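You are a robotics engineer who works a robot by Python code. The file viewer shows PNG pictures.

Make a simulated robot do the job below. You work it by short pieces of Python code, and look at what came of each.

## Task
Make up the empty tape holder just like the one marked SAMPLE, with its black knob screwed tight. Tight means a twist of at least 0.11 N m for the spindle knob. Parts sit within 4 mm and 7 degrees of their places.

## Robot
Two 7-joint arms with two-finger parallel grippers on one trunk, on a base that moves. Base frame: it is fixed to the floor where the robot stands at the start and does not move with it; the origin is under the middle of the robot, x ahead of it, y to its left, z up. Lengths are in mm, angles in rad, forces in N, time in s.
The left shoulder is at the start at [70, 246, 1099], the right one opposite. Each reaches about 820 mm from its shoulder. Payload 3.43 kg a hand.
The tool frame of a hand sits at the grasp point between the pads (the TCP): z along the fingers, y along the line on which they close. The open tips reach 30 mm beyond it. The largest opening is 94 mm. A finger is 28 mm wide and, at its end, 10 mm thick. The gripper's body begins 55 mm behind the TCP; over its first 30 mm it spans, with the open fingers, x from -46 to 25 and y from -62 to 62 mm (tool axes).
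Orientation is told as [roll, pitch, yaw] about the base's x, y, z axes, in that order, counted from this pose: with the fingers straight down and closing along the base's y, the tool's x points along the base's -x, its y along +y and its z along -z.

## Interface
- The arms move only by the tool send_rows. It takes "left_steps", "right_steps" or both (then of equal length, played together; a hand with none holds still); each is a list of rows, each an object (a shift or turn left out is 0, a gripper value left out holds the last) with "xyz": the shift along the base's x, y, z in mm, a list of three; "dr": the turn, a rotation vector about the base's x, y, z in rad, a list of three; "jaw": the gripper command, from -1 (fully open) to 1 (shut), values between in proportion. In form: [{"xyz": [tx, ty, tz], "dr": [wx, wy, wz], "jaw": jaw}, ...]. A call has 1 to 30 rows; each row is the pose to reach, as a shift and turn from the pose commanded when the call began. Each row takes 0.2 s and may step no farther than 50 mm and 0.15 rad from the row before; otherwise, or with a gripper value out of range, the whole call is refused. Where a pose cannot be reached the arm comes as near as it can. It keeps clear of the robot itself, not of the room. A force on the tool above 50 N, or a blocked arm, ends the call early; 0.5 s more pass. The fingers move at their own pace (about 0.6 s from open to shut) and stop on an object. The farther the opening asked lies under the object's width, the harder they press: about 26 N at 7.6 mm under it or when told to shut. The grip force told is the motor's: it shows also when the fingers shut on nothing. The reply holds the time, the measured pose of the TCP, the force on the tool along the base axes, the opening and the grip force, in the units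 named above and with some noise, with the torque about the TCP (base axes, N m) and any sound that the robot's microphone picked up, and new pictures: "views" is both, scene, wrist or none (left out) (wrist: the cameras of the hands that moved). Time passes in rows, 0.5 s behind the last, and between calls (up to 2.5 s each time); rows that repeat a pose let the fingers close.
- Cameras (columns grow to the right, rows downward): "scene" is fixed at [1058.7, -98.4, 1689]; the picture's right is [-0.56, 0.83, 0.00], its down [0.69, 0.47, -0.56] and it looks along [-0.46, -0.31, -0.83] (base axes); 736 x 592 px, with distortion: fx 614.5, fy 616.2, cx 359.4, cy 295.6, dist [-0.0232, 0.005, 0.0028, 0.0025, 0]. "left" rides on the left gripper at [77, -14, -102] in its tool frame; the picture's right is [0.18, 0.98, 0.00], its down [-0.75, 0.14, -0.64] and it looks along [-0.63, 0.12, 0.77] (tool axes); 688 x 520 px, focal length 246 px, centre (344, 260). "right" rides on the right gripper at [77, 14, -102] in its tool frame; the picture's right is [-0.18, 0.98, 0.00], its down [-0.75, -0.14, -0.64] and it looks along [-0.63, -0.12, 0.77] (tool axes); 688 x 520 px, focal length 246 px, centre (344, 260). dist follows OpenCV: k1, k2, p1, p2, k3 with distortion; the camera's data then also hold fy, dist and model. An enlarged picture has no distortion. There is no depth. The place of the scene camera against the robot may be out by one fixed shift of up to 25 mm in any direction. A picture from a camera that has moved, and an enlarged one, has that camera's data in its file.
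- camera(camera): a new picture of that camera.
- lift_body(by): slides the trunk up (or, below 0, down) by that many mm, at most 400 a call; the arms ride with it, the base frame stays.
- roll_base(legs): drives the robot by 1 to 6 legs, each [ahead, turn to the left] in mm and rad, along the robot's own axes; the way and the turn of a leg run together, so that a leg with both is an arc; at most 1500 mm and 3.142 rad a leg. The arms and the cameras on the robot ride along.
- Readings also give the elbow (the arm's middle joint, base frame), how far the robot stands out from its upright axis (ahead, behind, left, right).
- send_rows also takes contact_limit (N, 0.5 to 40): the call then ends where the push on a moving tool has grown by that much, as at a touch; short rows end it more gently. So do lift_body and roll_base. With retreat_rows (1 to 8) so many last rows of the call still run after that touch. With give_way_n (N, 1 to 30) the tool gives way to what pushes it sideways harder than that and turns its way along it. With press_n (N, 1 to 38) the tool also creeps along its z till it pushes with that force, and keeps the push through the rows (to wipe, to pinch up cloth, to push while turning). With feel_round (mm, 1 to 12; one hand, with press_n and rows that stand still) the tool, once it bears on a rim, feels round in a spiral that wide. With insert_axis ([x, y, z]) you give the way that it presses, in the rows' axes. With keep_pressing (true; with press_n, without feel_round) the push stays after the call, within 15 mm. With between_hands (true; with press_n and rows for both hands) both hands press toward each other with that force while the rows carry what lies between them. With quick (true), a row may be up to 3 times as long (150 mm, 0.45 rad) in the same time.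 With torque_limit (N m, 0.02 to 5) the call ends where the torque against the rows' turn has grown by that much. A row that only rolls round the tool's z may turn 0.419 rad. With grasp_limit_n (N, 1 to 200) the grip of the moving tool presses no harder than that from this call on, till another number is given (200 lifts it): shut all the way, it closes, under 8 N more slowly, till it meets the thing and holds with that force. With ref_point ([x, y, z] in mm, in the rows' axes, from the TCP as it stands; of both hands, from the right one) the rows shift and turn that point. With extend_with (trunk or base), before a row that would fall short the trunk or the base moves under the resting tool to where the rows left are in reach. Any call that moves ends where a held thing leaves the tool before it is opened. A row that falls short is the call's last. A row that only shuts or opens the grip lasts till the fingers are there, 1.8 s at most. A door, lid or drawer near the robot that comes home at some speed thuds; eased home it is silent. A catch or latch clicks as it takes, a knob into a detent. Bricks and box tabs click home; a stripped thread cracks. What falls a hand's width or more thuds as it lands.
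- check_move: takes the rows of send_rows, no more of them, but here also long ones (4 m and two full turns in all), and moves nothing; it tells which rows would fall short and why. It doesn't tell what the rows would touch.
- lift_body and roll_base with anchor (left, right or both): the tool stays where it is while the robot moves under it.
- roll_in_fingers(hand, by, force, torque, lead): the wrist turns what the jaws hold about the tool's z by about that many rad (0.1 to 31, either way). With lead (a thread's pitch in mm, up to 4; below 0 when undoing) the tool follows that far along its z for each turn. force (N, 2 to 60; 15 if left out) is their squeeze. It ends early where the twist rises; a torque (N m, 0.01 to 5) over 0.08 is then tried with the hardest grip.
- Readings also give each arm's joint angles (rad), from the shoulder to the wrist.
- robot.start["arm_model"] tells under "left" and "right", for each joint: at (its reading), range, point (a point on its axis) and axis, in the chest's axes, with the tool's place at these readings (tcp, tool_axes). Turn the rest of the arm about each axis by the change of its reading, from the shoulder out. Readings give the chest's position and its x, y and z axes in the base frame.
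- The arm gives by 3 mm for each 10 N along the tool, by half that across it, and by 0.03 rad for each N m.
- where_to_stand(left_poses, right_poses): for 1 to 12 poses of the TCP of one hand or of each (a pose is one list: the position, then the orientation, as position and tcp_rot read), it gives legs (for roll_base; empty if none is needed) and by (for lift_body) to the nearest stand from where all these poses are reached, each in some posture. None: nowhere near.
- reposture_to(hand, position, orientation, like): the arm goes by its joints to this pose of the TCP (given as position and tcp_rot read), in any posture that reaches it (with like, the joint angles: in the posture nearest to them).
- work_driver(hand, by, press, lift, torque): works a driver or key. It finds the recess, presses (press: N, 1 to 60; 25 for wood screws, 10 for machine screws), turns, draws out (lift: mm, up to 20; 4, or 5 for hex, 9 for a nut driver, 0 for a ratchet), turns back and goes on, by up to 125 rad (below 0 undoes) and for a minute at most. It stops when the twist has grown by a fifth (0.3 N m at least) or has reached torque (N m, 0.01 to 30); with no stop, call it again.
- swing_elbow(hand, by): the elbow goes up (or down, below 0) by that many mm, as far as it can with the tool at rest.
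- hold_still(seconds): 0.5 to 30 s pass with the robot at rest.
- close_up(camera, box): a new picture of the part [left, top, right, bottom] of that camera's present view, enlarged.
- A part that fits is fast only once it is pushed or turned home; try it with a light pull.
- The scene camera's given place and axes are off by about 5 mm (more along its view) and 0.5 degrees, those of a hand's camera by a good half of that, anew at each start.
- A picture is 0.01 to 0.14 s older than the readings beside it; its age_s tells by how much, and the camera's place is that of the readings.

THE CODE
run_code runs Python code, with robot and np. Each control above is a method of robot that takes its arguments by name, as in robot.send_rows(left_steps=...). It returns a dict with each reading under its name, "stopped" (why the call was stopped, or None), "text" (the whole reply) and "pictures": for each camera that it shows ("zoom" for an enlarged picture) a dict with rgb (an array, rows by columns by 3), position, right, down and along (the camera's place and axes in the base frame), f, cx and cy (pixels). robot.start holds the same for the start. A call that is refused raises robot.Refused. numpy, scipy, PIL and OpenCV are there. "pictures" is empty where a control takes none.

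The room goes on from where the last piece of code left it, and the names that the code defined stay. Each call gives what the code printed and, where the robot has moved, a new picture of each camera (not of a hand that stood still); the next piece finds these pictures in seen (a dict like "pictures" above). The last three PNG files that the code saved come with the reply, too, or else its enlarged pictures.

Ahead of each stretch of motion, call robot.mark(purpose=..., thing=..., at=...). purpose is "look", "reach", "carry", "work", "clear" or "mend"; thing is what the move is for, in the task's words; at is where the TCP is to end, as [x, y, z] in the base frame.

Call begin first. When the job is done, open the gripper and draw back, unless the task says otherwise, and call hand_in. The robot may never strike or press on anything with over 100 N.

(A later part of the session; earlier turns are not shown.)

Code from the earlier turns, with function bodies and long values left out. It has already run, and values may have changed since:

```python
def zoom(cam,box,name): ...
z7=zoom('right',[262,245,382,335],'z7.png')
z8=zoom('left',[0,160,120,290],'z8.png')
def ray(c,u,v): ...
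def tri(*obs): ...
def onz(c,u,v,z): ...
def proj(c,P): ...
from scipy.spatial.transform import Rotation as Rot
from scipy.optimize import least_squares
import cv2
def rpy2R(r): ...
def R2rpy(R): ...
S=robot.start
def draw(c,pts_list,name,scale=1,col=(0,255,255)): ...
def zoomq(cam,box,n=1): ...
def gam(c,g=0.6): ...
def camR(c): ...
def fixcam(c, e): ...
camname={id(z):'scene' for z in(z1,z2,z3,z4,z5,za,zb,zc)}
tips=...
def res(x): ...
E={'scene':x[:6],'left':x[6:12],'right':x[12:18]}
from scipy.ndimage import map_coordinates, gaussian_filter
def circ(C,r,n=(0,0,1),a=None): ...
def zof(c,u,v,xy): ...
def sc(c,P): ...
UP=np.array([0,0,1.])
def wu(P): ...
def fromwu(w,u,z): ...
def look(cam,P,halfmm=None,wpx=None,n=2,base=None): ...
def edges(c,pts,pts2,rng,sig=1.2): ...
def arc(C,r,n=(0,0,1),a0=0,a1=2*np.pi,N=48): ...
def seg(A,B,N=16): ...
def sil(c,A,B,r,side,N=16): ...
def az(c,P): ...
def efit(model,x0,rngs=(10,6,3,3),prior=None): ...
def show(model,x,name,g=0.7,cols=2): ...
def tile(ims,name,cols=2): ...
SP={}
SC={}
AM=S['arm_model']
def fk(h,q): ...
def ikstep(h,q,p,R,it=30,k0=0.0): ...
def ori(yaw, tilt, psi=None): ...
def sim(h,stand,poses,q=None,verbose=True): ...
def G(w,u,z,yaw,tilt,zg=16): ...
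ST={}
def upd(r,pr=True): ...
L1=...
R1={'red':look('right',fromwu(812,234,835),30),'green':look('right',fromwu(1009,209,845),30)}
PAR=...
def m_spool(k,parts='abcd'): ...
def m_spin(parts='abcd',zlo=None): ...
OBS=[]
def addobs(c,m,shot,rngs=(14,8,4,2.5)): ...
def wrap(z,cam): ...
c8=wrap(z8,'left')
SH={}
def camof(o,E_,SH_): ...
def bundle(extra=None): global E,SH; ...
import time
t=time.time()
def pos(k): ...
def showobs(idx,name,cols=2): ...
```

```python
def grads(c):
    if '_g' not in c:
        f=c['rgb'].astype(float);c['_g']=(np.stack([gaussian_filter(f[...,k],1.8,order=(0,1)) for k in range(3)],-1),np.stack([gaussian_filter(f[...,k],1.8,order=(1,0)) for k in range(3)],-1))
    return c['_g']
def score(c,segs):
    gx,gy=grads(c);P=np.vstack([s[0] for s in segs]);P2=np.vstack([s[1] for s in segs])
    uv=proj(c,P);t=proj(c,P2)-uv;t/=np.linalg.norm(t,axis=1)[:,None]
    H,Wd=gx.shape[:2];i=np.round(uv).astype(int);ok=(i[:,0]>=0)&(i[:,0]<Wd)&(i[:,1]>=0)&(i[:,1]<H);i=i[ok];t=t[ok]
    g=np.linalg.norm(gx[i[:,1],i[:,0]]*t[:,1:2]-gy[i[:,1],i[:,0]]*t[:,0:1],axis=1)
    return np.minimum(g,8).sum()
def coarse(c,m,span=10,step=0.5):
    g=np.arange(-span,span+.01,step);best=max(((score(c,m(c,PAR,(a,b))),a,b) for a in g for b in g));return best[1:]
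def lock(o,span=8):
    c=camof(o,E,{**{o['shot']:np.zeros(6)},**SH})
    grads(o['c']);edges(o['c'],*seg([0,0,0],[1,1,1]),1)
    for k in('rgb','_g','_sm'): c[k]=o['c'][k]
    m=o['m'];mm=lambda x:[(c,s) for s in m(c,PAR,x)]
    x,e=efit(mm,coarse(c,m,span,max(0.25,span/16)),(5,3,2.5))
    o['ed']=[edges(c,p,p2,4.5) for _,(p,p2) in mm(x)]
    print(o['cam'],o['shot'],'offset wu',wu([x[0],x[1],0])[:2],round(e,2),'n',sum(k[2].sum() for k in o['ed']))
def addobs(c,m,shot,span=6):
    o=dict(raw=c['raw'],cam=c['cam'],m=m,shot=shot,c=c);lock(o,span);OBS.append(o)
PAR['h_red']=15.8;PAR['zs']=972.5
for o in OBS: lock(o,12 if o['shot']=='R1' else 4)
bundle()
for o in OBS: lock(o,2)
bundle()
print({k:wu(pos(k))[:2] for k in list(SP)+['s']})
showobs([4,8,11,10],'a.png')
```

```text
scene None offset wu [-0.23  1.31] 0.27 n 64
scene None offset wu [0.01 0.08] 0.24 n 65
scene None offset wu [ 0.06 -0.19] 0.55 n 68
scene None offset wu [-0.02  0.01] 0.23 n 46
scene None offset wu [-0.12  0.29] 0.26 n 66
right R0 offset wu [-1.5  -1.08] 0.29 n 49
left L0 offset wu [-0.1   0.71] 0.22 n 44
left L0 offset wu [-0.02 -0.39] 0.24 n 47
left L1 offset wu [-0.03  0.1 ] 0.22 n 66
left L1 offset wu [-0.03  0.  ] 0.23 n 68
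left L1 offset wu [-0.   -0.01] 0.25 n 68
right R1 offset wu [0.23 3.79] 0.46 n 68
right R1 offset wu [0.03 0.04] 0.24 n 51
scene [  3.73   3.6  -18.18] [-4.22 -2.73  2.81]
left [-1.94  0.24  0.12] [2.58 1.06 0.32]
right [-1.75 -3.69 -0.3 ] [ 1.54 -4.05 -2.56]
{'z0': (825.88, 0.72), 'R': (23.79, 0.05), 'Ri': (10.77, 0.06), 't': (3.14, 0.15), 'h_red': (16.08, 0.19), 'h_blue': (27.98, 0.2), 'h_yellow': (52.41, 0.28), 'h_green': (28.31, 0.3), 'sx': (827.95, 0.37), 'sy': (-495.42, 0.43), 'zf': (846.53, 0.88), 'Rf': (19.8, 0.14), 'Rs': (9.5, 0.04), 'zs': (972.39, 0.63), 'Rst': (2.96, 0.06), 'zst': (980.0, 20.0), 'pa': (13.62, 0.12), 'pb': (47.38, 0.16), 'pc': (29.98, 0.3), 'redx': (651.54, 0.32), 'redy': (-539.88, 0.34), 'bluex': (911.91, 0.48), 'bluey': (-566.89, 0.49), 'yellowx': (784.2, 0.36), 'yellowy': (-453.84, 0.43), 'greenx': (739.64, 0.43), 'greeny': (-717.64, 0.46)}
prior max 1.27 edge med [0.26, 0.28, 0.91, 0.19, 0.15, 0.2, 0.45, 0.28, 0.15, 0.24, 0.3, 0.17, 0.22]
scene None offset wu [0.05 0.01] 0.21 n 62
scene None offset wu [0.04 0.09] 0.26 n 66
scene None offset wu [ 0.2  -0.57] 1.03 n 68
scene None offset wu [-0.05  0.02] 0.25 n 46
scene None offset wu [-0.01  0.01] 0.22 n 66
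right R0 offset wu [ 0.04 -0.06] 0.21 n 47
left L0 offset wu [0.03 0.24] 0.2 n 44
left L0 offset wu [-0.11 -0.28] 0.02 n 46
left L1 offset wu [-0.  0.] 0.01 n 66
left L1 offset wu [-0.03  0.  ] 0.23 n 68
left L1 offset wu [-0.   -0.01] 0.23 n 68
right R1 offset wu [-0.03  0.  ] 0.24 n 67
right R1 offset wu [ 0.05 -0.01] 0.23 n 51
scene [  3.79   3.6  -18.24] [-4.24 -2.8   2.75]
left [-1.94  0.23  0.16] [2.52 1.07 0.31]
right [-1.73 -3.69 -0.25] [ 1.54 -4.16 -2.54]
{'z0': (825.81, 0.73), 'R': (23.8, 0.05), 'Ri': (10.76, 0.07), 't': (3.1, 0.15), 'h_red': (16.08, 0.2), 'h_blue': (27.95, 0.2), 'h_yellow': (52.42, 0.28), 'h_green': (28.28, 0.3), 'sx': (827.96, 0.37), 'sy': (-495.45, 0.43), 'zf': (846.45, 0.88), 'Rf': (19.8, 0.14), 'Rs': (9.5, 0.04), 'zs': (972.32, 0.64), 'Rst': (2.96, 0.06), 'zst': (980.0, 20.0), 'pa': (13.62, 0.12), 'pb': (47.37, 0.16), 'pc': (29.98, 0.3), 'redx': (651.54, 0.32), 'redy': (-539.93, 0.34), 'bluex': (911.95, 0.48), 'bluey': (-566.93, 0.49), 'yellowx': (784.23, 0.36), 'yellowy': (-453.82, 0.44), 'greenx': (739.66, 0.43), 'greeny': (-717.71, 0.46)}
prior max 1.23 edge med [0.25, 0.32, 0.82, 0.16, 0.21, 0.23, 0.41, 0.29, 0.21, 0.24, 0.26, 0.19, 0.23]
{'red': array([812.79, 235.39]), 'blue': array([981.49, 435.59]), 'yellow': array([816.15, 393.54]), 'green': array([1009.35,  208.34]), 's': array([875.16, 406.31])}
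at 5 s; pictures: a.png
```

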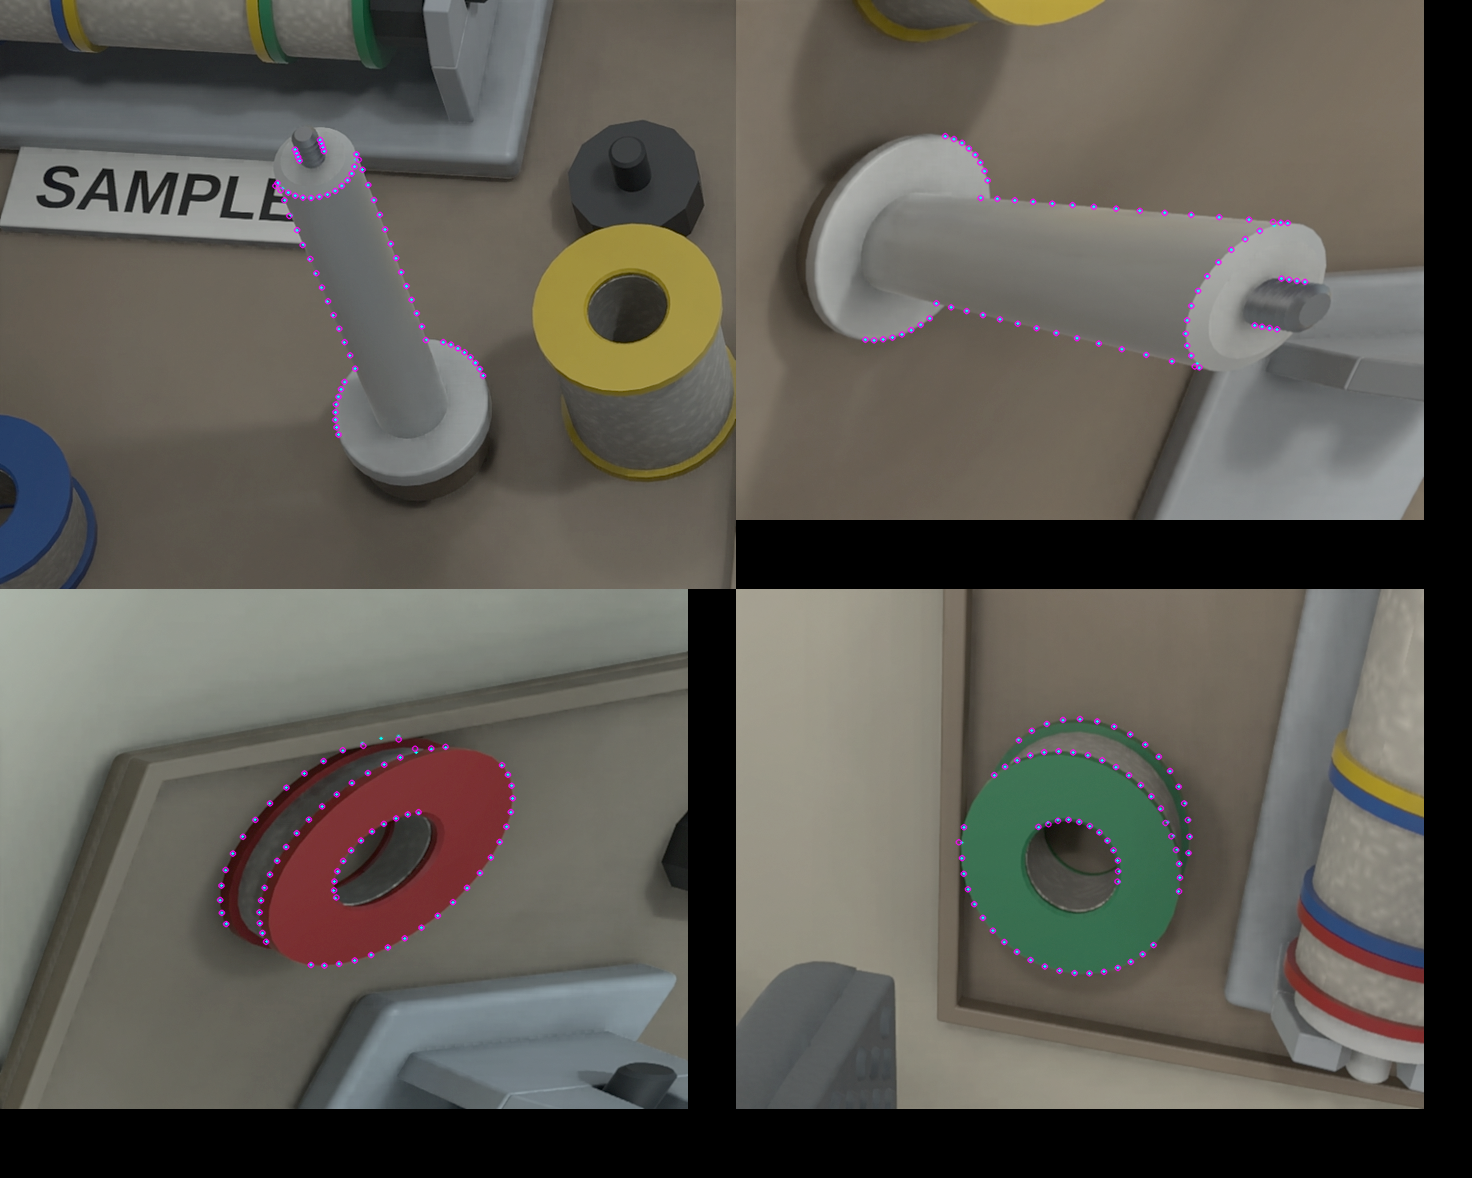

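```python
from scipy.interpolate import BSpline
def cur(h): return np.array(ST[h+'_position'],float),rpy2R(ST[h+'_tcp_rot'])
def jawv(gap): return float(np.clip(1-gap/47.,-1,1))
def path(h,wps,gap=None,step=36,rstep=0.11,blend=40,start=None,gapspan=(0,0.7),nmin=2):
    # wps: list of (P,R); corners rounded, eased speed
    p0,Ra=start or cur(h)
    Ps=[p0]+[np.asarray(w[0],float) for w in wps];Rs=[Ra]+[w[1] for w in wps]
    V=np.array([np.r_[P-p0,Rot.from_matrix(R@Ra.T).as_rotvec()] for P,R in zip(Ps,Rs)])
    dist=lambda a,b:max(np.linalg.norm((a-b)[:3]),np.linalg.norm((a-b)[3:])*step/rstep,1e-6)
    D=[V[0]]
    for i in range(1,len(V)-1):
        b=blend[i-1] if np.ndim(blend) else blend
        a=V[i]+(V[i-1]-V[i])*min(0.5,b/dist(V[i],V[i-1]));c=V[i]+(V[i+1]-V[i])*min(0.5,b/dist(V[i],V[i+1]))
        D+=[(1-t)**2*a+2*t*(1-t)*V[i]+t*t*c for t in np.linspace(0,1,12)]
    D=np.array(D+[V[-1]]);s=np.r_[0,np.cumsum([dist(a,b) for a,b in zip(D[:-1],D[1:])])]
    n=nmin
    while True:
        k=np.arange(n);v=np.minimum(1,np.minimum((k+1)/2.5,(n-k)/3.5))
        if v.max()/v.sum()*s[-1]<=step: break
        n+=1
    ss=np.cumsum(v)/v.sum()*s[-1];X=np.stack([np.interp(ss,s,D[:,j]) for j in range(6)],1)
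    rows=[{'xyz':[round(float(a),3) for a in x[:3]],'dr':[round(float(a),5) for a in x[3:]]} for x in X]
    if gap is not None: rows[min(n-1,int(gapspan[0]*n))]['jaw']=jawv(gap)
    return rows
def go(h,wps,gap=None,pr=True,pk={},**kw):
    rows=path(h,wps,gap,**pk);print(len(rows),'rows')
    r=upd(robot.send_rows(**{h+'_steps':rows},**kw),pr)
    p,R=cur(h);print('  miss',wu(p-wps[-1][0]),Rot.from_matrix(R@wps[-1][1].T).as_rotvec()*1000)
    return r
def mark(purpose,thing,P): robot.mark(purpose=purpose,thing=thing,at=[round(float(v),1) for v in P])
def GG(k,z,yaw,tilt,zg=16): w,u,_=wu(pos(k));return G(w,u,z,yaw,tilt,zg)
print(robot.check_move(left_steps=path('left',[G(985,420,1010,60,-30),GG('blue',900,80,-45)]))['text'])
print(robot.check_move(right_steps=path('right',[GG('red',895,0,45)]))['text'])
C=np.array(ST['chest position']);Rc=np.array(ST['chest axes']).T
def sols(h,P,R,N=150):
    rg=np.array(AM[h]['range']);out=[];rs=np.random.RandomState(0)
    for i in range(N):
        q,e=ikstep(h,rs.uniform(rg[:,0],rg[:,1]),Rc.T@(P-C),Rc.T@R,60)
        if e<1e-3 and all(abs(q-o).max()>0.25 for o in out): out.append(q)
    return sorted(out,key=lambda q:(q[5]>0,q[1]))
import warnings;warnings.filterwarnings('ignore')
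for q in sols('right',*GG('red',895,0,45)): print(q,wu(C+Rc@fk('right',q)[2][3]).round(0))
```

```text
every row is in reach
right hand would fall short: row 1, 2, 3, 4, 5, 6, 7, 8, 9, 10, 11, 12, 13, 14, 15 (row 1: the arm would meet the robot's body; short by 14.0 mm and 0.017 rad; another posture of the arm reaches the last pose; with extend_with the robot looks for a place from which the rows are in reach)
[ 0.16  0.06  2.36  2.33 -2.72 -2.26  1.42] [514.  37. 817.]
[ 1.52  0.56  1.41  2.33 -1.84 -2.01  2.46] [ 707.  -95. 1082.]
[ 2.67 -0.17  0.7   2.33  0.88  0.82 -0.77] [ 595.  103. 1341.]
[ 0.14  0.04  2.37  2.33 -1.22  2.25  2.92] [509.  42. 816.]
[ 2.35  0.16  0.84  2.33  0.66  1.26 -1.17] [ 667.    9. 1288.]
[ 1.6   0.55  1.34  2.33  0.04  1.95 -1.93] [ 709.  -92. 1101.]
[ 1.17  0.57  1.68  2.33 -0.34  2.22 -2.36] [ 687.  -97. 1001.]
at 5 s; pictures: scene
```

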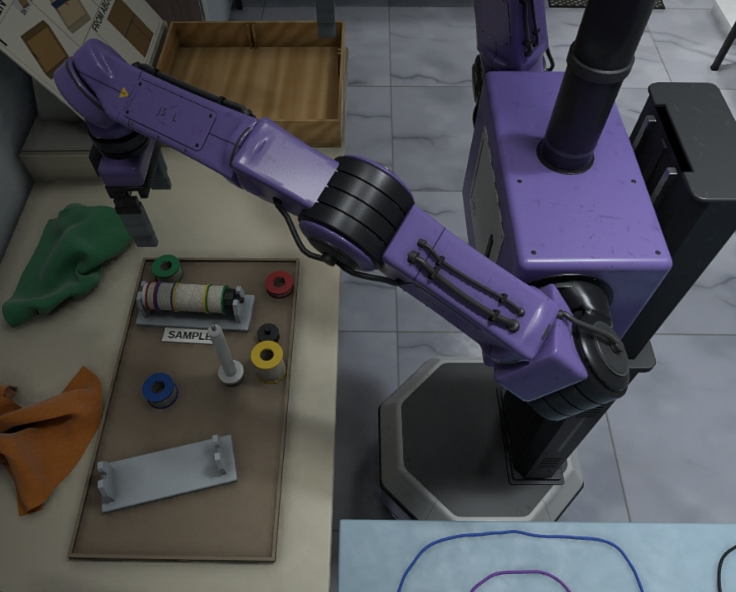

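```python
T=GG('blue',895,80,-45)
mark('reach','blue tape roll',T[0])
r=go('left',[G(990,415,1005,60,-32),T],gap=66)
for wps in ([G(820,20,1020,0,10),GG('red',895,0,45)],[G(850,-80,1020,0,10),G(830,150,950,0,30),GG('red',895,0,45)],[G(820,-100,1000,0,20),G(820,150,930,10,40),GG('red',895,10,45)]):
    print(robot.check_move(right_steps=path('right',wps,blend=150))['text'])
```

```text
17 rows
stopped: None | t 8.5
  left wu [983.21 447.42 906.7 ] rot [0.001, 0.785, 0.423] F [0.67 0.99 0.  ] T [ 0.04 -0.    0.02] gap 65.9 grip 0.1 q [1.984, 0.372, 0.436, 1.07, 0.628, -1.422, 1.609]
  right wu [ 730.   -138.83 1123.1 ] rot [-0.001, -0.001, -0.972] F [-0.78 -0.44  0.2 ] T [-0.02  0.01 -0.03] gap 93.9 grip 0.0 q [2.96, -0.347, -0.808, 1.969, 0.846, -1.571, -0.436]
  > left joints allow a turn about the tool's z of: [5.236, -1.571]
  miss [-0.25  0.69  0.39] [ 0.81 -0.07 -0.08]
right hand would fall short: row 1, 2, 3, 4, 5, 6, 7, 8, 9, 10, 11, 12, 13, 14, 15 (row 1: the arm would meet the robot's body; short by 14.0 mm and 0.017 rad; another posture of the arm reaches the last pose; with extend_with the robot looks for a place from which the rows are in reach)
right hand would fall short: row 8, 9, 10, 11, 12, 13, 14, 15, 16 (row 8: the arm would meet the robot's body; short by 32.0 mm and 0.052 rad; another posture of the arm reaches the last pose; with extend_with the robot looks for a place from which the rows are in reach)
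right hand would fall short: row 6, 7, 8, 9, 10, 11, 12, 13, 14, 15, 16 (row 6: the arm would meet the robot's body; short by 21.0 mm and 0.035 rad; another posture of the arm reaches the last pose; with extend_with the robot looks for a place from which the rows are in reach)
at 9 s; pictures: scene, left
```

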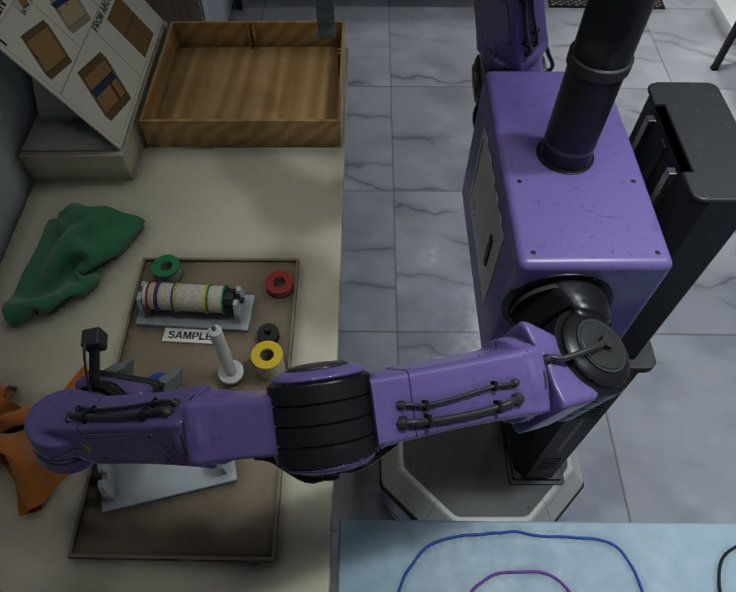

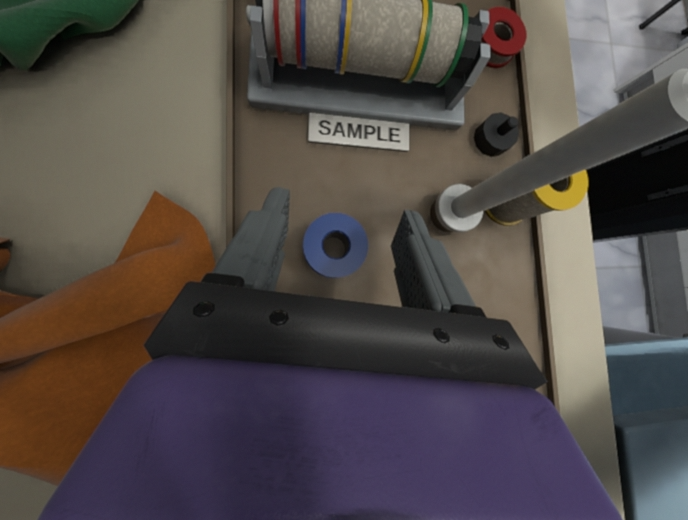

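```python
pl_,Rl_=cur('left')
cc=look('scene',pl_+Rl_@[60,-14,-110],70)
L2={'blue':look('left',pos('blue')+[0,0,850],30),'spin':look('left',pos('s')+[0,0,925],wpx=300),'knob':look('left',fromwu(823,333,840),30),'foot':look('left',pos('s')+[0,0,840],30)}
addobs(L2['blue'],m_spool('blue','ab'),'L2');addobs(L2['spin'],m_spin('abc'),'L2');bundle()
print({k:wu(pos(k))[:2] for k in list(SP)+['s']})
tile([gam(cc,.6)['rgb'],gam(L2['knob'],.6)['rgb'],gam(L2['foot'],.6)['rgb'],gam(L2['spin'],.8)['rgb']],'a.png')
def manifold(h,P,R,q0,n=30,ds=0.15):
    p=Rc.T@(P-C);Rr=Rc.T@R;q,e=ikstep(h,q0,p,Rr,100);out=[]
    for sg in(1,-1):
        qq=q.copy();prev=None;L=[]
        for i in range(n):
            pp,RR,pts,axs=fk(h,qq);J=np.vstack([np.cross(axs,pp-pts).T/300,axs.T]);v=np.linalg.svd(J)[2][-1]
            v=v*sg*np.sign(v[0]) if prev is None else v*np.sign(v@prev);prev=v
            q2,e=ikstep(h,qq+ds*v,p,Rr)
            rg=np.array(AM[h]['range'])
            if e>1e-3 or (q2<=rg[:,0]).any() or (q2>=rg[:,1]).any(): break
            qq=q2;L.append(qq)
        out=L[::-1]+[q] if sg==1 else out+L
    return out
for q in manifold('right',*GG('red',895,0,45),[1.52,.56,1.41,2.33,-1.84,-2.01,2.46],14)[:16]: print(q,wu(C+Rc@fk('right',q)[2][3]).round(0))
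```

```text
left L2 offset wu [0.75 1.3 ] 0.2 n 32
left L2 offset wu [1.25 1.22] 0.27 n 54
scene [  4.34   4.12 -19.1 ] [-4.45 -3.46  1.81]
left [-2.11 -0.01  0.89] [2.18 2.38 0.4 ]
right [-1.78 -3.85  0.27] [ 1.5  -3.83 -2.62]
{'z0': (824.9, 0.49), 'R': (23.83, 0.05), 'Ri': (10.86, 0.06), 't': (3.15, 0.15), 'h_red': (16.15, 0.19), 'h_blue': (28.01, 0.2), 'h_yellow': (52.63, 0.27), 'h_green': (28.28, 0.29), 'sx': (828.61, 0.24), 'sy': (-495.36, 0.25), 'zf': (845.69, 0.64), 'Rf': (19.79, 0.12), 'Rs': (9.51, 0.03), 'zs': (971.37, 0.44), 'Rst': (2.97, 0.06), 'zst': (980.0, 20.0), 'pa': (13.58, 0.12), 'pb': (47.24, 0.14), 'pc': (30.12, 0.28), 'redx': (652.1, 0.25), 'redy': (-539.98, 0.26), 'bluex': (912.91, 0.29), 'bluey': (-566.78, 0.28), 'yellowx': (784.89, 0.25), 'yellowy': (-453.58, 0.29), 'greenx': (740.5, 0.3), 'greeny': (-717.96, 0.33)}
prior max 1.48 edge med [0.24, 0.32, 0.96, 0.18, 0.2, 0.3, 0.4, 0.29, 0.21, 0.31, 0.24, 0.19, 0.24, 0.57, 0.21]
{'red': array([813.14, 235.82]), 'blue': array([981.91, 436.47]), 'yellow': array([816.32, 394.22]), 'green': array([1010.04,  208.9 ]), 's': array([875.46, 406.89])}
[ 2.7  -0.22  0.7   2.33 -1.85 -0.77  2.82] [ 586.  115. 1343.]
[ 2.64 -0.14  0.71  2.33 -1.83 -0.87  2.78] [ 604.   93. 1338.]
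[ 2.57 -0.06  0.74  2.33 -1.81 -0.97  2.74] [ 622.   71. 1330.]
[ 2.49  0.02  0.76  2.33 -1.8  -1.06  2.72] [ 639.   49. 1318.]
[ 2.42  0.09  0.8   2.33 -1.79 -1.16  2.69] [ 654.   28. 1304.]
[ 2.34  0.16  0.84  2.33 -1.79 -1.26  2.66] [ 668.    9. 1288.]
[ 2.26  0.23  0.88  2.33 -1.78 -1.35  2.64] [ 680.  -10. 1269.]
[ 2.18  0.3   0.93  2.33 -1.78 -1.45  2.62] [ 690.  -27. 1248.]
[ 2.09  0.35  0.99  2.33 -1.79 -1.54  2.6 ] [ 698.  -42. 1226.]
[ 2.    0.4   1.05  2.33 -1.79 -1.62  2.58] [ 704.  -56. 1203.]
[ 1.91  0.45  1.11  2.33 -1.79 -1.71  2.55] [ 708.  -67. 1179.]
[ 1.82  0.49  1.18  2.33 -1.8  -1.79  2.53] [ 710.  -77. 1155.]
[ 1.72  0.52  1.25  2.33 -1.81 -1.87  2.51] [ 711.  -85. 1130.]
[ 1.62  0.54  1.33  2.33 -1.82 -1.94  2.49] [ 710.  -91. 1106.]
[ 1.52  0.56  1.41  2.33 -1.84 -2.01  2.46] [ 707.  -95. 1081.]
[ 1.41  0.57  1.49  2.33 -1.85 -2.08  2.43] [ 703.  -98. 1057.]
at 9 s; pictures: a.png
```

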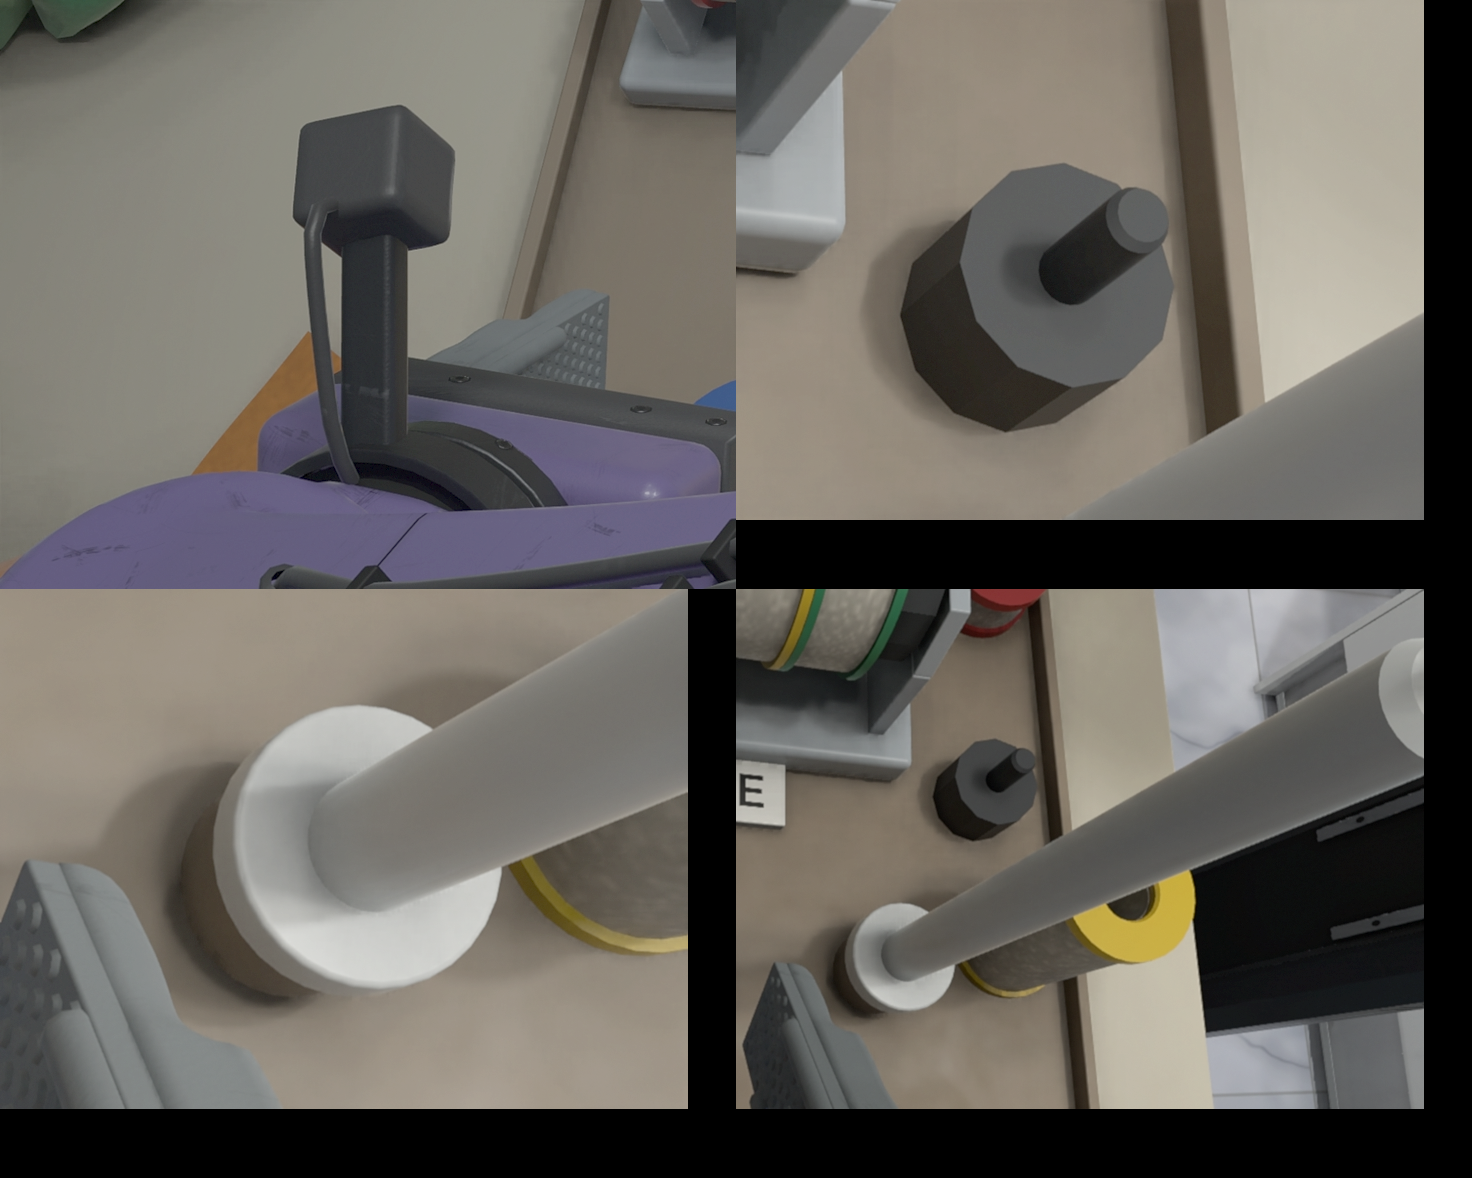

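```python
q0=np.array(ST['right_joint angles'])
for like in ([2.18,0.3,0.93,2.33,-1.78,-1.45,2.62],[2.18,0.3,0.93,2.33,0.5,1.45,-1.35]):
    T=GG('red',905,0,45)
    q1,e=ikstep('right',like,Rc.T@(T[0]-C),Rc.T@T[1],100);print(q1,e)
    for s in np.linspace(0,1,11):
        p,R,pts,_=fk('right',q0+s*(q1-q0));print(round(s,1),wu(C+Rc@p).round(0),wu(Rc@R[:,2]),wu(Rc@R[:,0]),'elbow',wu(C+Rc@pts[3]).round(0))
for wps in ([G(900,-140,1000,0,0),G(900,100,960,0,10),GG('red',905,0,45)],[G(900,-100,1000,0,25),G(900,100,950,0,45),GG('red',905,0,45)],[G(900,-100,1000,20,10),G(900,100,950,40,45),GG('red',905,20,45)]):
    print(robot.check_move(right_steps=path('right',wps,blend=100))['text'])
```

```text
[ 2.2   0.31  0.95  2.33 -1.75 -1.45  2.59] 2.2489282308266832e-07
0.0 [ 732. -140. 1124.] [-0. -0. -1.] [-1. -0.  0.] elbow [ 517.  112. 1372.]
0.1 [ 714. -129. 1068.] [-0.31 -0.08 -0.95] [-0.95  0.09  0.31] elbow [ 542.   98. 1368.]
0.2 [ 700. -122. 1027.] [-0.52 -0.23 -0.82] [-0.85  0.17  0.5 ] elbow [ 565.   83. 1361.]
0.3 [ 695. -116.  995.] [-0.6  -0.43 -0.68] [-0.8   0.22  0.56] elbow [ 587.   69. 1353.]
0.4 [ 703. -106.  966.] [-0.54 -0.62 -0.57] [-0.82  0.21  0.54] elbow [ 607.   55. 1342.]
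0.5 [722. -85. 936.] [-0.37 -0.76 -0.54] [-0.89  0.12  0.44] elbow [ 626.   41. 1330.]
0.6 [746. -48. 907.] [-0.13 -0.81 -0.57] [-0.96 -0.04  0.28] elbow [ 642.   28. 1316.]
0.7 [770.   7. 884.] [ 0.13 -0.75 -0.65] [-0.98 -0.21  0.04] elbow [ 656.   13. 1301.]
0.8 [788.  77. 873.] [ 0.38 -0.57 -0.73] [-0.92 -0.29 -0.25] elbow [ 668.   -1. 1286.]
0.9 [799. 157. 882.] [ 0.57 -0.31 -0.76] [-0.82 -0.22 -0.53] elbow [ 678.  -16. 1270.]
1.0 [802. 236. 916.] [ 0.71  0.   -0.71] [-0.71  0.   -0.71] elbow [ 686.  -31. 1253.]
[ 2.2   0.31  0.95  2.33  0.55  1.45 -1.38] 5.477272661950978e-07
0.0 [ 732. -140. 1124.] [-0. -0. -1.] [-1. -0.  0.] elbow [ 517.  112. 1372.]
0.1 [ 785. -114. 1058.] [ 0.06 -0.   -1.  ] [-0.99 -0.09 -0.06] elbow [ 542.   98. 1368.]
0.2 [824. -76. 993.] [ 0.13  0.01 -0.99] [-0.98 -0.17 -0.13] elbow [ 565.   83. 1361.]
0.3 [848. -30. 937.] [ 0.21  0.03 -0.98] [-0.95 -0.23 -0.21] elbow [ 587.   69. 1353.]
0.4 [860.  22. 892.] [ 0.29  0.05 -0.96] [-0.92 -0.27 -0.29] elbow [ 608.   55. 1342.]
0.5 [862.  75. 862.] [ 0.37  0.08 -0.92] [-0.88 -0.29 -0.38] elbow [ 626.   41. 1329.]
0.6 [857. 127. 848.] [ 0.46  0.11 -0.88] [-0.84 -0.28 -0.47] elbow [ 642.   27. 1315.]
0.7 [847. 171. 848.] [ 0.54  0.11 -0.83] [-0.8  -0.25 -0.55] elbow [ 657.   13. 1301.]
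0.8 [833. 206. 862.] [ 0.61  0.1  -0.78] [-0.76 -0.19 -0.62] elbow [ 669.   -2. 1285.]
0.9 [818. 228. 886.] [ 0.67  0.06 -0.74] [-0.73 -0.1  -0.67] elbow [ 679.  -17. 1269.]
1.0 [802. 236. 916.] [ 0.71  0.   -0.71] [-0.71  0.   -0.71] elbow [ 686.  -32. 1252.]
right hand would fall short: row 15 (row 15: the arm would meet the robot's body; short by 6.0 mm and 0.017 rad; another posture of the arm reaches the last pose; with extend_with the robot looks for a place from which the rows are in reach)
every row is in reach
right hand would fall short: row 16, 17, 18 (row 16: the arm would meet the robot's body; short by 15.0 mm and 0.035 rad; another posture of the arm reaches the last pose; with extend_with the robot looks for a place from which the rows are in reach)
at 9 s; pictures: scene
```

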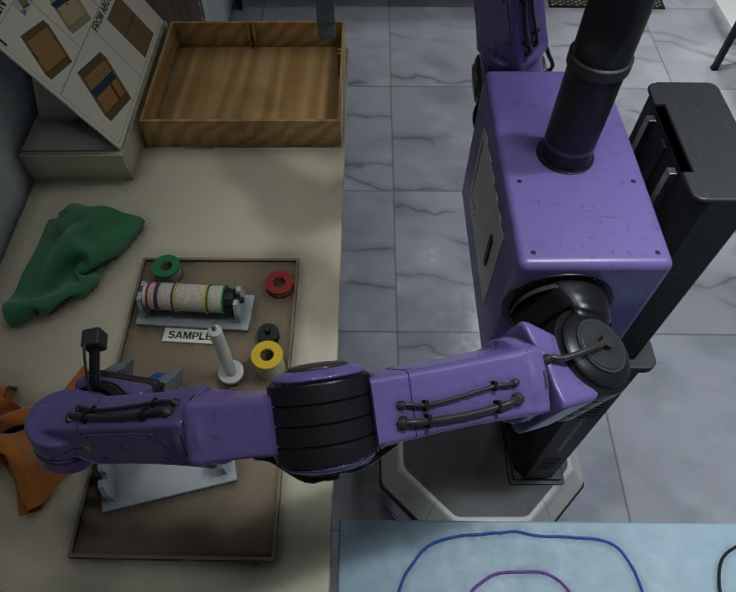

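```python
def box(x,y,z,s=5):
    g=[np.linspace(a,b,max(2,int(abs(b-a)/s)+1)) for a,b in(x,y,z)];P=np.stack(np.meshgrid(*g),-1).reshape(-1,3)
    m=np.zeros(len(P),bool)
    for j,(a,b) in enumerate((x,y,z)): m|=(P[:,j]==a)|(P[:,j]==b)
    return P[m]
def handpts(h,gap):
    g=gap/2;cy=14 if h=='right' else -14
    o=[box((-25,25),(-62,62),(-100,-55),8),box((-46,-25),(-17,17),(-100,-55)),box((64,105),(cy-14,cy+14),(-132,-92)),box((30,70),(cy-8,cy+8),(-120,-100)),box((-42,42),(-42,42),(-230,-110),14)]
    for s in(-1,1): o+=[box((-14,14),(s*g,s*(g+10)),(5,30),3.5),box((-16,16),(s*g,s*(g+17)),(-50,5),4),box((-18,18),(s*g,s*(g+22)),(-75,-45),6)]
    return np.vstack(o)
HP=handpts('right',94)
for T in (G(805,150,980,0,40),G(810,200,990,0,45),G(813,236,1000,0,45)):
    q1,e=ikstep('right',[2.18,0.35,1.05,2.33,-1.6,-1.5,2.5],Rc.T@(T[0]-C),Rc.T@T[1],100);print(q1,e)
    o=[]
    for s in np.linspace(0,1,11):
        p,R,pts,_=fk('right',q0+s*(q1-q0));X=C+(p+HP@R.T)@Rc.T;o.append(wu(X[X[:,2].argmin()]).round(0).tolist())
    print(o)
pr=[('red',*GG('red',848,0,45)),('top',*GG('s',1015,11,45)),('bot',*GG('s',868,11,45)),('yel',*GG('yellow',872,11,30)),('top',*GG('s',1040,11,30)),
('green',*GG('green',900,80,5)),('green',*GG('green',850,80,5)),('top',*GG('s',1020,80,5)),('knob',*G(823,333,842,60,0)),('top',*GG('s',1000,60,0))]
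_=sim('right',(376.5,280,1100,0),pr,q1)
```

```text
[ 2.38  0.83  1.    2.5  -1.52 -1.45  2.14] 3.682596900042837e-07
[[746.0, -83.0, 1094.0], [718.0, -68.0, 1025.0], [687.0, -55.0, 972.0], [662.0, -45.0, 932.0], [651.0, -36.0, 899.0], [656.0, -21.0, 872.0], [678.0, 7.0, 851.0], [711.0, 50.0, 844.0], [725.0, 98.0, 857.0], [767.0, 156.0, 893.0], [803.0, 207.0, 960.0]]
[ 2.34  0.6   1.08  2.43 -1.53 -1.5   2.33] 8.020037135514865e-07
[[746.0, -83.0, 1094.0], [721.0, -66.0, 1027.0], [693.0, -55.0, 975.0], [672.0, -48.0, 936.0], [666.0, -41.0, 904.0], [678.0, -25.0, 877.0], [704.0, 6.0, 856.0], [739.0, 57.0, 849.0], [750.0, 116.0, 860.0], [785.0, 190.0, 898.0], [810.0, 257.0, 970.0]]
[ 2.33  0.47  1.15  2.33 -1.45 -1.52  2.36] 2.1468601766871986e-07
[[746.0, -83.0, 1094.0], [726.0, -64.0, 1029.0], [703.0, -52.0, 979.0], [687.0, -43.0, 940.0], [684.0, -33.0, 908.0], [698.0, -14.0, 882.0], [724.0, 22.0, 862.0], [758.0, 77.0, 857.0], [765.0, 141.0, 868.0], [794.0, 220.0, 907.0], [813.0, 293.0, 980.0]]
right red      [ 2.01  0.27  0.89  2.28 -1.92 -1.52  2.69] err 0.000 min|q6| 1.51 elbow [ 712.  -21. 1205.] d 318.0
right top      [ 2.11  0.03  1.31  1.72 -1.47 -1.44  2.05] err 0.000 min|q6| 1.44 elbow [ 699.   55. 1243.] d 452.0
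right bot      [ 1.89 -0.09  1.08  1.71 -1.81 -1.32  2.26] err 0.000 min|q6| 1.32 elbow [ 723.   85. 1176.] d 457.0
right yel      [ 1.92 -0.02  1.18  1.8  -1.48 -1.35  2.13] err 0.000 min|q6| 1.32 elbow [ 722.   68. 1188.] d 437.0
right top      [ 2.08  0.01  1.41  1.51 -1.09 -1.57  1.79] err 0.000 min|q6| 1.36 elbow [ 701.   60. 1238.] d 496.0
right green    [ 1.58  0.24  1.57  0.95 -0.94 -1.83 -0.11] err 0.000 min|q6| 1.53 elbow [ 735.   -6. 1103.] d 582.0
right green    [ 1.5   0.23  1.55  0.94 -1.02 -1.72 -0.17] err 0.000 min|q6| 1.72 elbow [ 734.   -3. 1079.] d 584.0
right top      [ 1.85 -0.1   1.58  1.06 -0.66 -1.96  0.43] err 0.000 min|q6| 1.74 elbow [ 720.   93. 1178.] d 569.0
right knob     [ 1.67  0.16  1.33  1.57 -1.   -1.6   0.82] err 0.000 min|q6| 1.60 elbow [ 736.   17. 1121.] d 484.0
right top      [ 1.87 -0.17  1.48  0.99 -0.59 -1.98  0.75] err 0.000 min|q6| 1.62 elbow [ 714.  113. 1181.] d 578.0
at 9 s; pictures: none, as the robot has not moved
```

```python
T0=G(813,236,1000,0,45);T=GG('red',878,0,45)
mark('reach','red tape roll',T[0])
r=upd(robot.reposture_to(hand='right',position=[float(v) for v in T0[0]],orientation=[float(v) for v in R2rpy(T0[1])],like=[float(v) for v in q1]))
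if not r['stopped']:
    ck=robot.check_move(right_steps=path('right',[T]))['text'];print(ck)
    if 'every row' in ck: r=go('right',[T],gap=64)
```

```text
stopped: None | t 11.9
  left wu [983.54 447.56 906.5 ] rot [0.001, 0.785, 0.423] F [ 1.36 -0.32  0.8 ] T [ 0.03 -0.01 -0.01] gap 65.9 grip 0.0 q [1.981, 0.372, 0.436, 1.066, 0.628, -1.424, 1.609]
  right wu [ 802.26  235.6  1011.7 ] rot [-0.002, -0.783, -0.97] F [ 0.78  0.44 -0.5 ] T [-0.   -0.02 -0.02] gap 93.9 grip 0.0 q [2.405, 0.44, 1.096, 2.332, -1.447, -1.438, 2.342]
every row is in reach
5 rows
stopped: None | t 13.4
  left wu [983.54 447.56 906.6 ] rot [0.001, 0.785, 0.423] F [ 0.22 -0.03  0.3 ] T [0.01 0.   0.04] gap 65.9 grip 0.2 q [1.983, 0.372, 0.436, 1.066, 0.628, -1.424, 1.609]
  right wu [801.26 236.28 888.8 ] rot [-0.002, -0.783, -0.97] F [-0.56 -0.83  0.  ] T [-0.02 -0.01  0.03] gap 63.8 grip 0.1 q [2.154, 0.267, 0.895, 2.313, -1.833, -1.433, 2.651]
  > right joints allow a turn about the tool's z of: [0.349, -4.712]
  miss [-0.56  0.46 -0.51] [1.18 2.52 2.48]
at 13 s; pictures: scene, right
```

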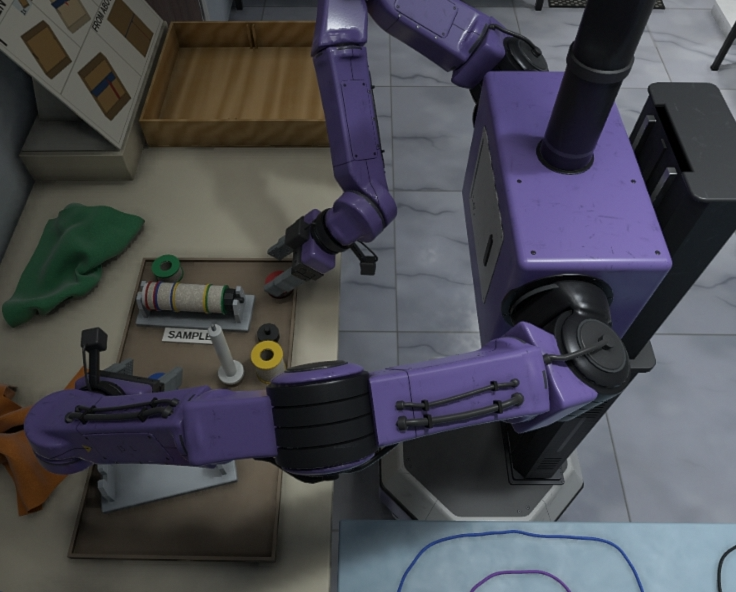

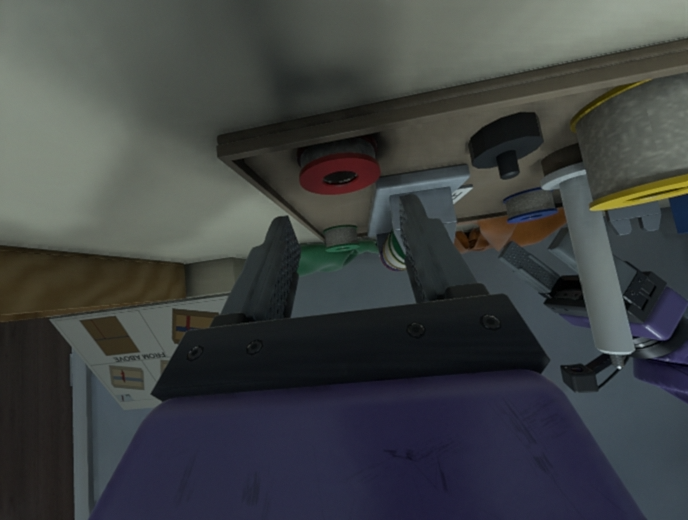

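```python
R2={'red':look('right',pos('red')+[0,0,835],35),'spin':look('right',pos('s')+[0,0,910],wpx=330),'top':look('right',pos('s')+[0,0,975],wpx=115),'foot':look('right',pos('s')+[0,0,840],wpx=115),'knob':look('right',fromwu(823,333,840),wpx=115)}
addobs(R2['red'],m_spool('red','abd'),'R2');addobs(R2['spin'],m_spin('a',zlo=890),'R2');bundle()
print({k:wu(pos(k))[:2] for k in list(SP)+['s']})
s=pos('s')
tile([draw(gam(R2['top'],.7),[s+[0,0,z] for z in(970,975,980,985)],None),draw(gam(R2['foot'],.6),[s+[0,0,z] for z in(825,840,846)],None),gam(R2['knob'],.6)['rgb'],gam(R2['red'],.6)['rgb']],'a.png')
```

```text
right R2 offset wu [1.46 0.49] 0.51 n 51
right R2 offset wu [-1.53 -1.13] 0.25 n 28
scene [  4.56   4.04 -19.34] [-4.5  -3.71  1.94]
left [-2.13  0.09  0.63] [2.05 2.64 0.4 ]
right [-1.95 -3.76 -0.04] [ 1.55 -3.22 -1.74]
{'z0': (825.4, 0.33), 'R': (23.84, 0.04), 'Ri': (10.89, 0.05), 't': (3.09, 0.09), 'h_red': (16.16, 0.17), 'h_blue': (27.95, 0.18), 'h_yellow': (52.5, 0.25), 'h_green': (28.23, 0.26), 'sx': (828.74, 0.22), 'sy': (-495.28, 0.24), 'zf': (846.08, 0.55), 'Rf': (19.79, 0.12), 'Rs': (9.53, 0.03), 'zs': (971.69, 0.34), 'Rst': (2.97, 0.06), 'zst': (980.0, 20.0), 'pa': (13.6, 0.12), 'pb': (47.29, 0.13), 'pc': (30.03, 0.27), 'redx': (652.34, 0.2), 'redy': (-539.8, 0.22), 'bluex': (913.05, 0.26), 'bluey': (-566.67, 0.26), 'yellowx': (785.03, 0.23), 'yellowy': (-453.51, 0.27), 'greenx': (740.69, 0.27), 'greeny': (-717.84, 0.29)}
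prior max 1.51 edge med [0.23, 0.36, 0.94, 0.23, 0.2, 0.32, 0.4, 0.24, 0.22, 0.32, 0.25, 0.18, 0.17, 0.56, 0.21, 0.24, 0.37]
{'red': array([813.13, 236.12]), 'blue': array([981.9 , 436.65]), 'yellow': array([816.34, 394.37]), 'green': array([1010.04,  209.12]), 's': array([875.46, 407.04])}
at 13 s; pictures: a.png
```

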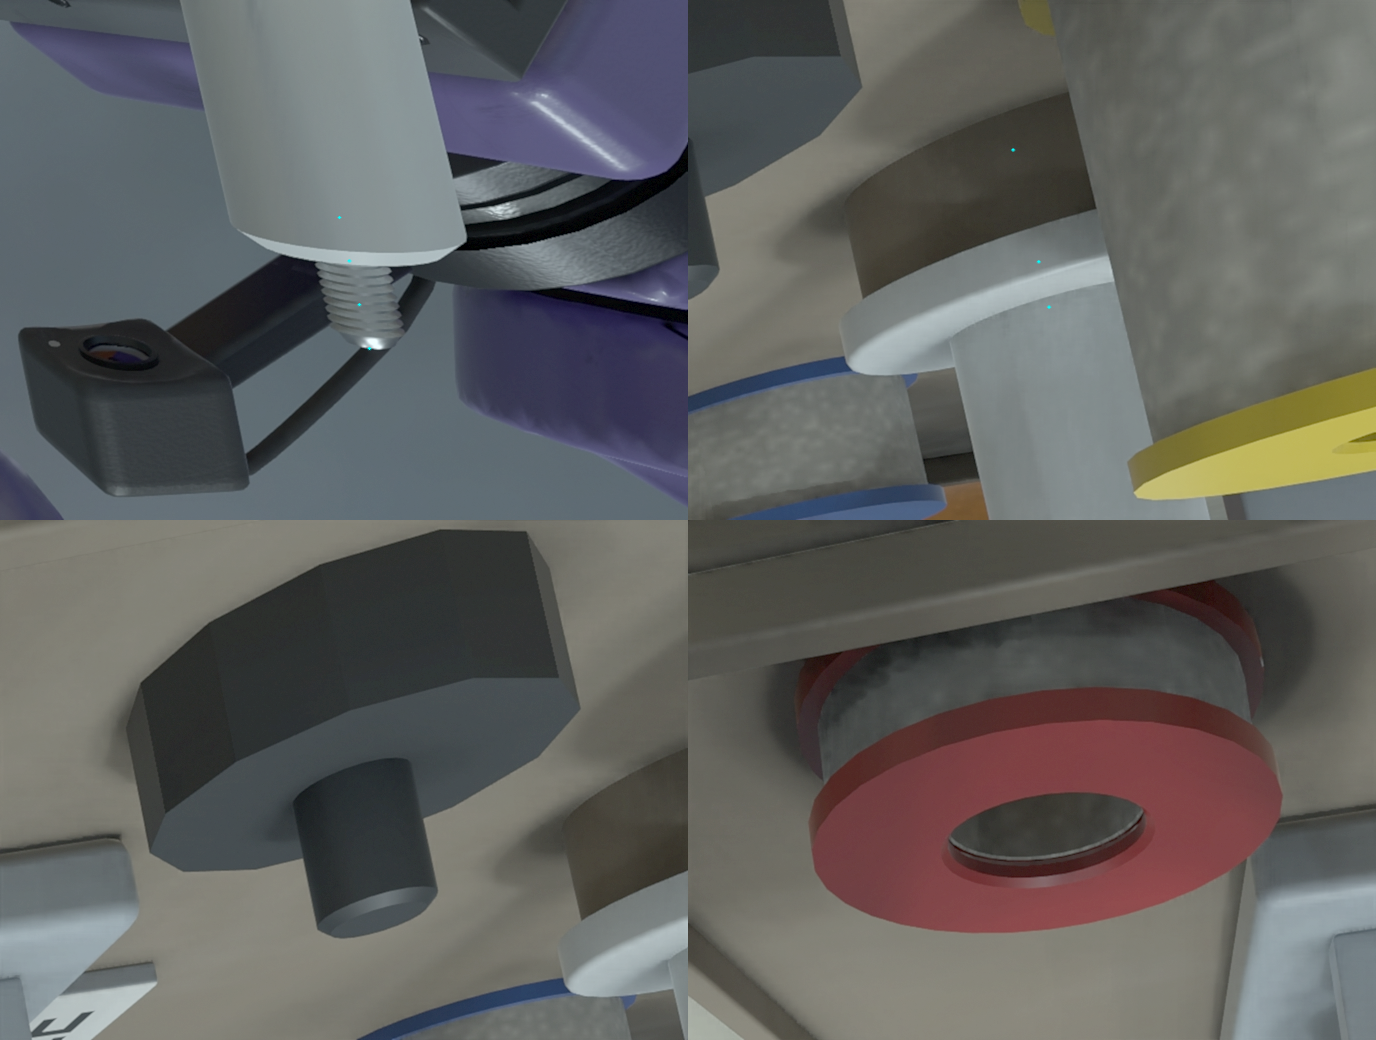

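```python
def grip(h,n=20,**kw): return upd(robot.send_rows(**{h+'_steps':[{'jaw':1}]},grasp_limit_n=n,**kw))
def gock(h,wps,pk={},**kw):
    ck=robot.check_move(**{h+'_steps':path(h,wps,**pk)})['text']
    if 'every row' not in ck: raise RuntimeError(ck)
    return go(h,wps,pk=pk,**kw)
T=GG('red',848.5,0,45)
mark('reach','red tape roll',T[0])
r=gock('right',[T],pk=dict(step=14))
r=grip('right',20)
pg,Rg=cur('right');HELD=dict(k='red',c=Rg.T@(pos('red')+[0,0,PAR['z0']]-pg),n=Rg.T@UP);print(HELD)
if 42<r['right_finger_gap']<49:
    T=GG('s',1012,11,45)
    mark('carry','red tape roll',GG('s',869,11,45)[0])
    r=gock('right',[GG('red',910,0,45),G(850,325,1035,6,45),GG('s',1035,11,45),T],pk=dict(blend=[50,50,20]))
```

```text
3 rows
stopped: None | t 14.7
  left wu [983.6  447.64 906.5 ] rot [0.001, 0.785, 0.423] F [-0.15 -1.11  0.2 ] T [-0.01 -0.01  0.  ] gap 65.9 grip 0.0 q [1.983, 0.372, 0.436, 1.066, 0.628, -1.424, 1.609]
  right wu [801.14 237.69 860.6 ] rot [0.0, -0.791, -0.98] F [ 0.25 -0.17 -0.7 ] T [-0.01 -0.07  0.02] gap 63.8 grip 0.1 q [2.086, 0.209, 0.846, 2.278, -1.904, -1.452, 2.735]
  > right joints allow a turn about the tool's z of: [0.349, -3.316]
  miss [-0.68  1.57  0.79] [-4.64 -3.13 -6.11]
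stopped: None | t 15.8
  left wu [983.54 447.56 906.5 ] rot [0.001, 0.785, 0.423] F [ 0.16 -0.47  0.8 ] T [-0.03  0.01  0.  ] gap 65.9 grip 0.0 q [1.983, 0.372, 0.436, 1.066, 0.628, -1.424, 1.609]
  right wu [801.61 237.86 860.3 ] rot [0.0, -0.791, -0.98] F [-0.06 -0.08 -0.3 ] T [-0.02  0.05  0.03] gap 46.9 grip 18.0 q [2.086, 0.208, 0.846, 2.274, -1.906, -1.45, 2.733]
  > left_mean force: [0.08, 0.09, 0.16]
  > right_mean force: [-0.12, -0.03, -0.04]
  > right joints allow a turn about the tool's z of: [0.349, -3.316]
{'k': 'red', 'c': array([16.71, -1.66, 32.74]), 'n': array([-0.71,  0.  , -0.7 ])}
11 rows
stopped: None | t 18.5
  left wu [983.6  447.64 906.4 ] rot [0.001, 0.785, 0.423] F [-0.75 -0.58  0.1 ] T [ 0.02 -0.    0.02] gap 65.9 grip 0.0 q [1.981, 0.372, 0.436, 1.066, 0.628, -1.424, 1.607]
  right wu [ 865.15  402.88 1022.9 ] rot [0.001, -0.779, -0.782] F [ 0.08 -0.06 -0.5 ] T [-0.04 -0.01  0.01] gap 46.9 grip 18.0 q [2.192, 0.007, 1.234, 1.728, -1.435, -1.339, 2.032]
  > right joints allow a turn about the tool's z of: [1.047, -5.061]
  miss [ 0.8  -2.   -0.41] [5.01 4.04 0.61]
at 19 s; pictures: scene, right
```

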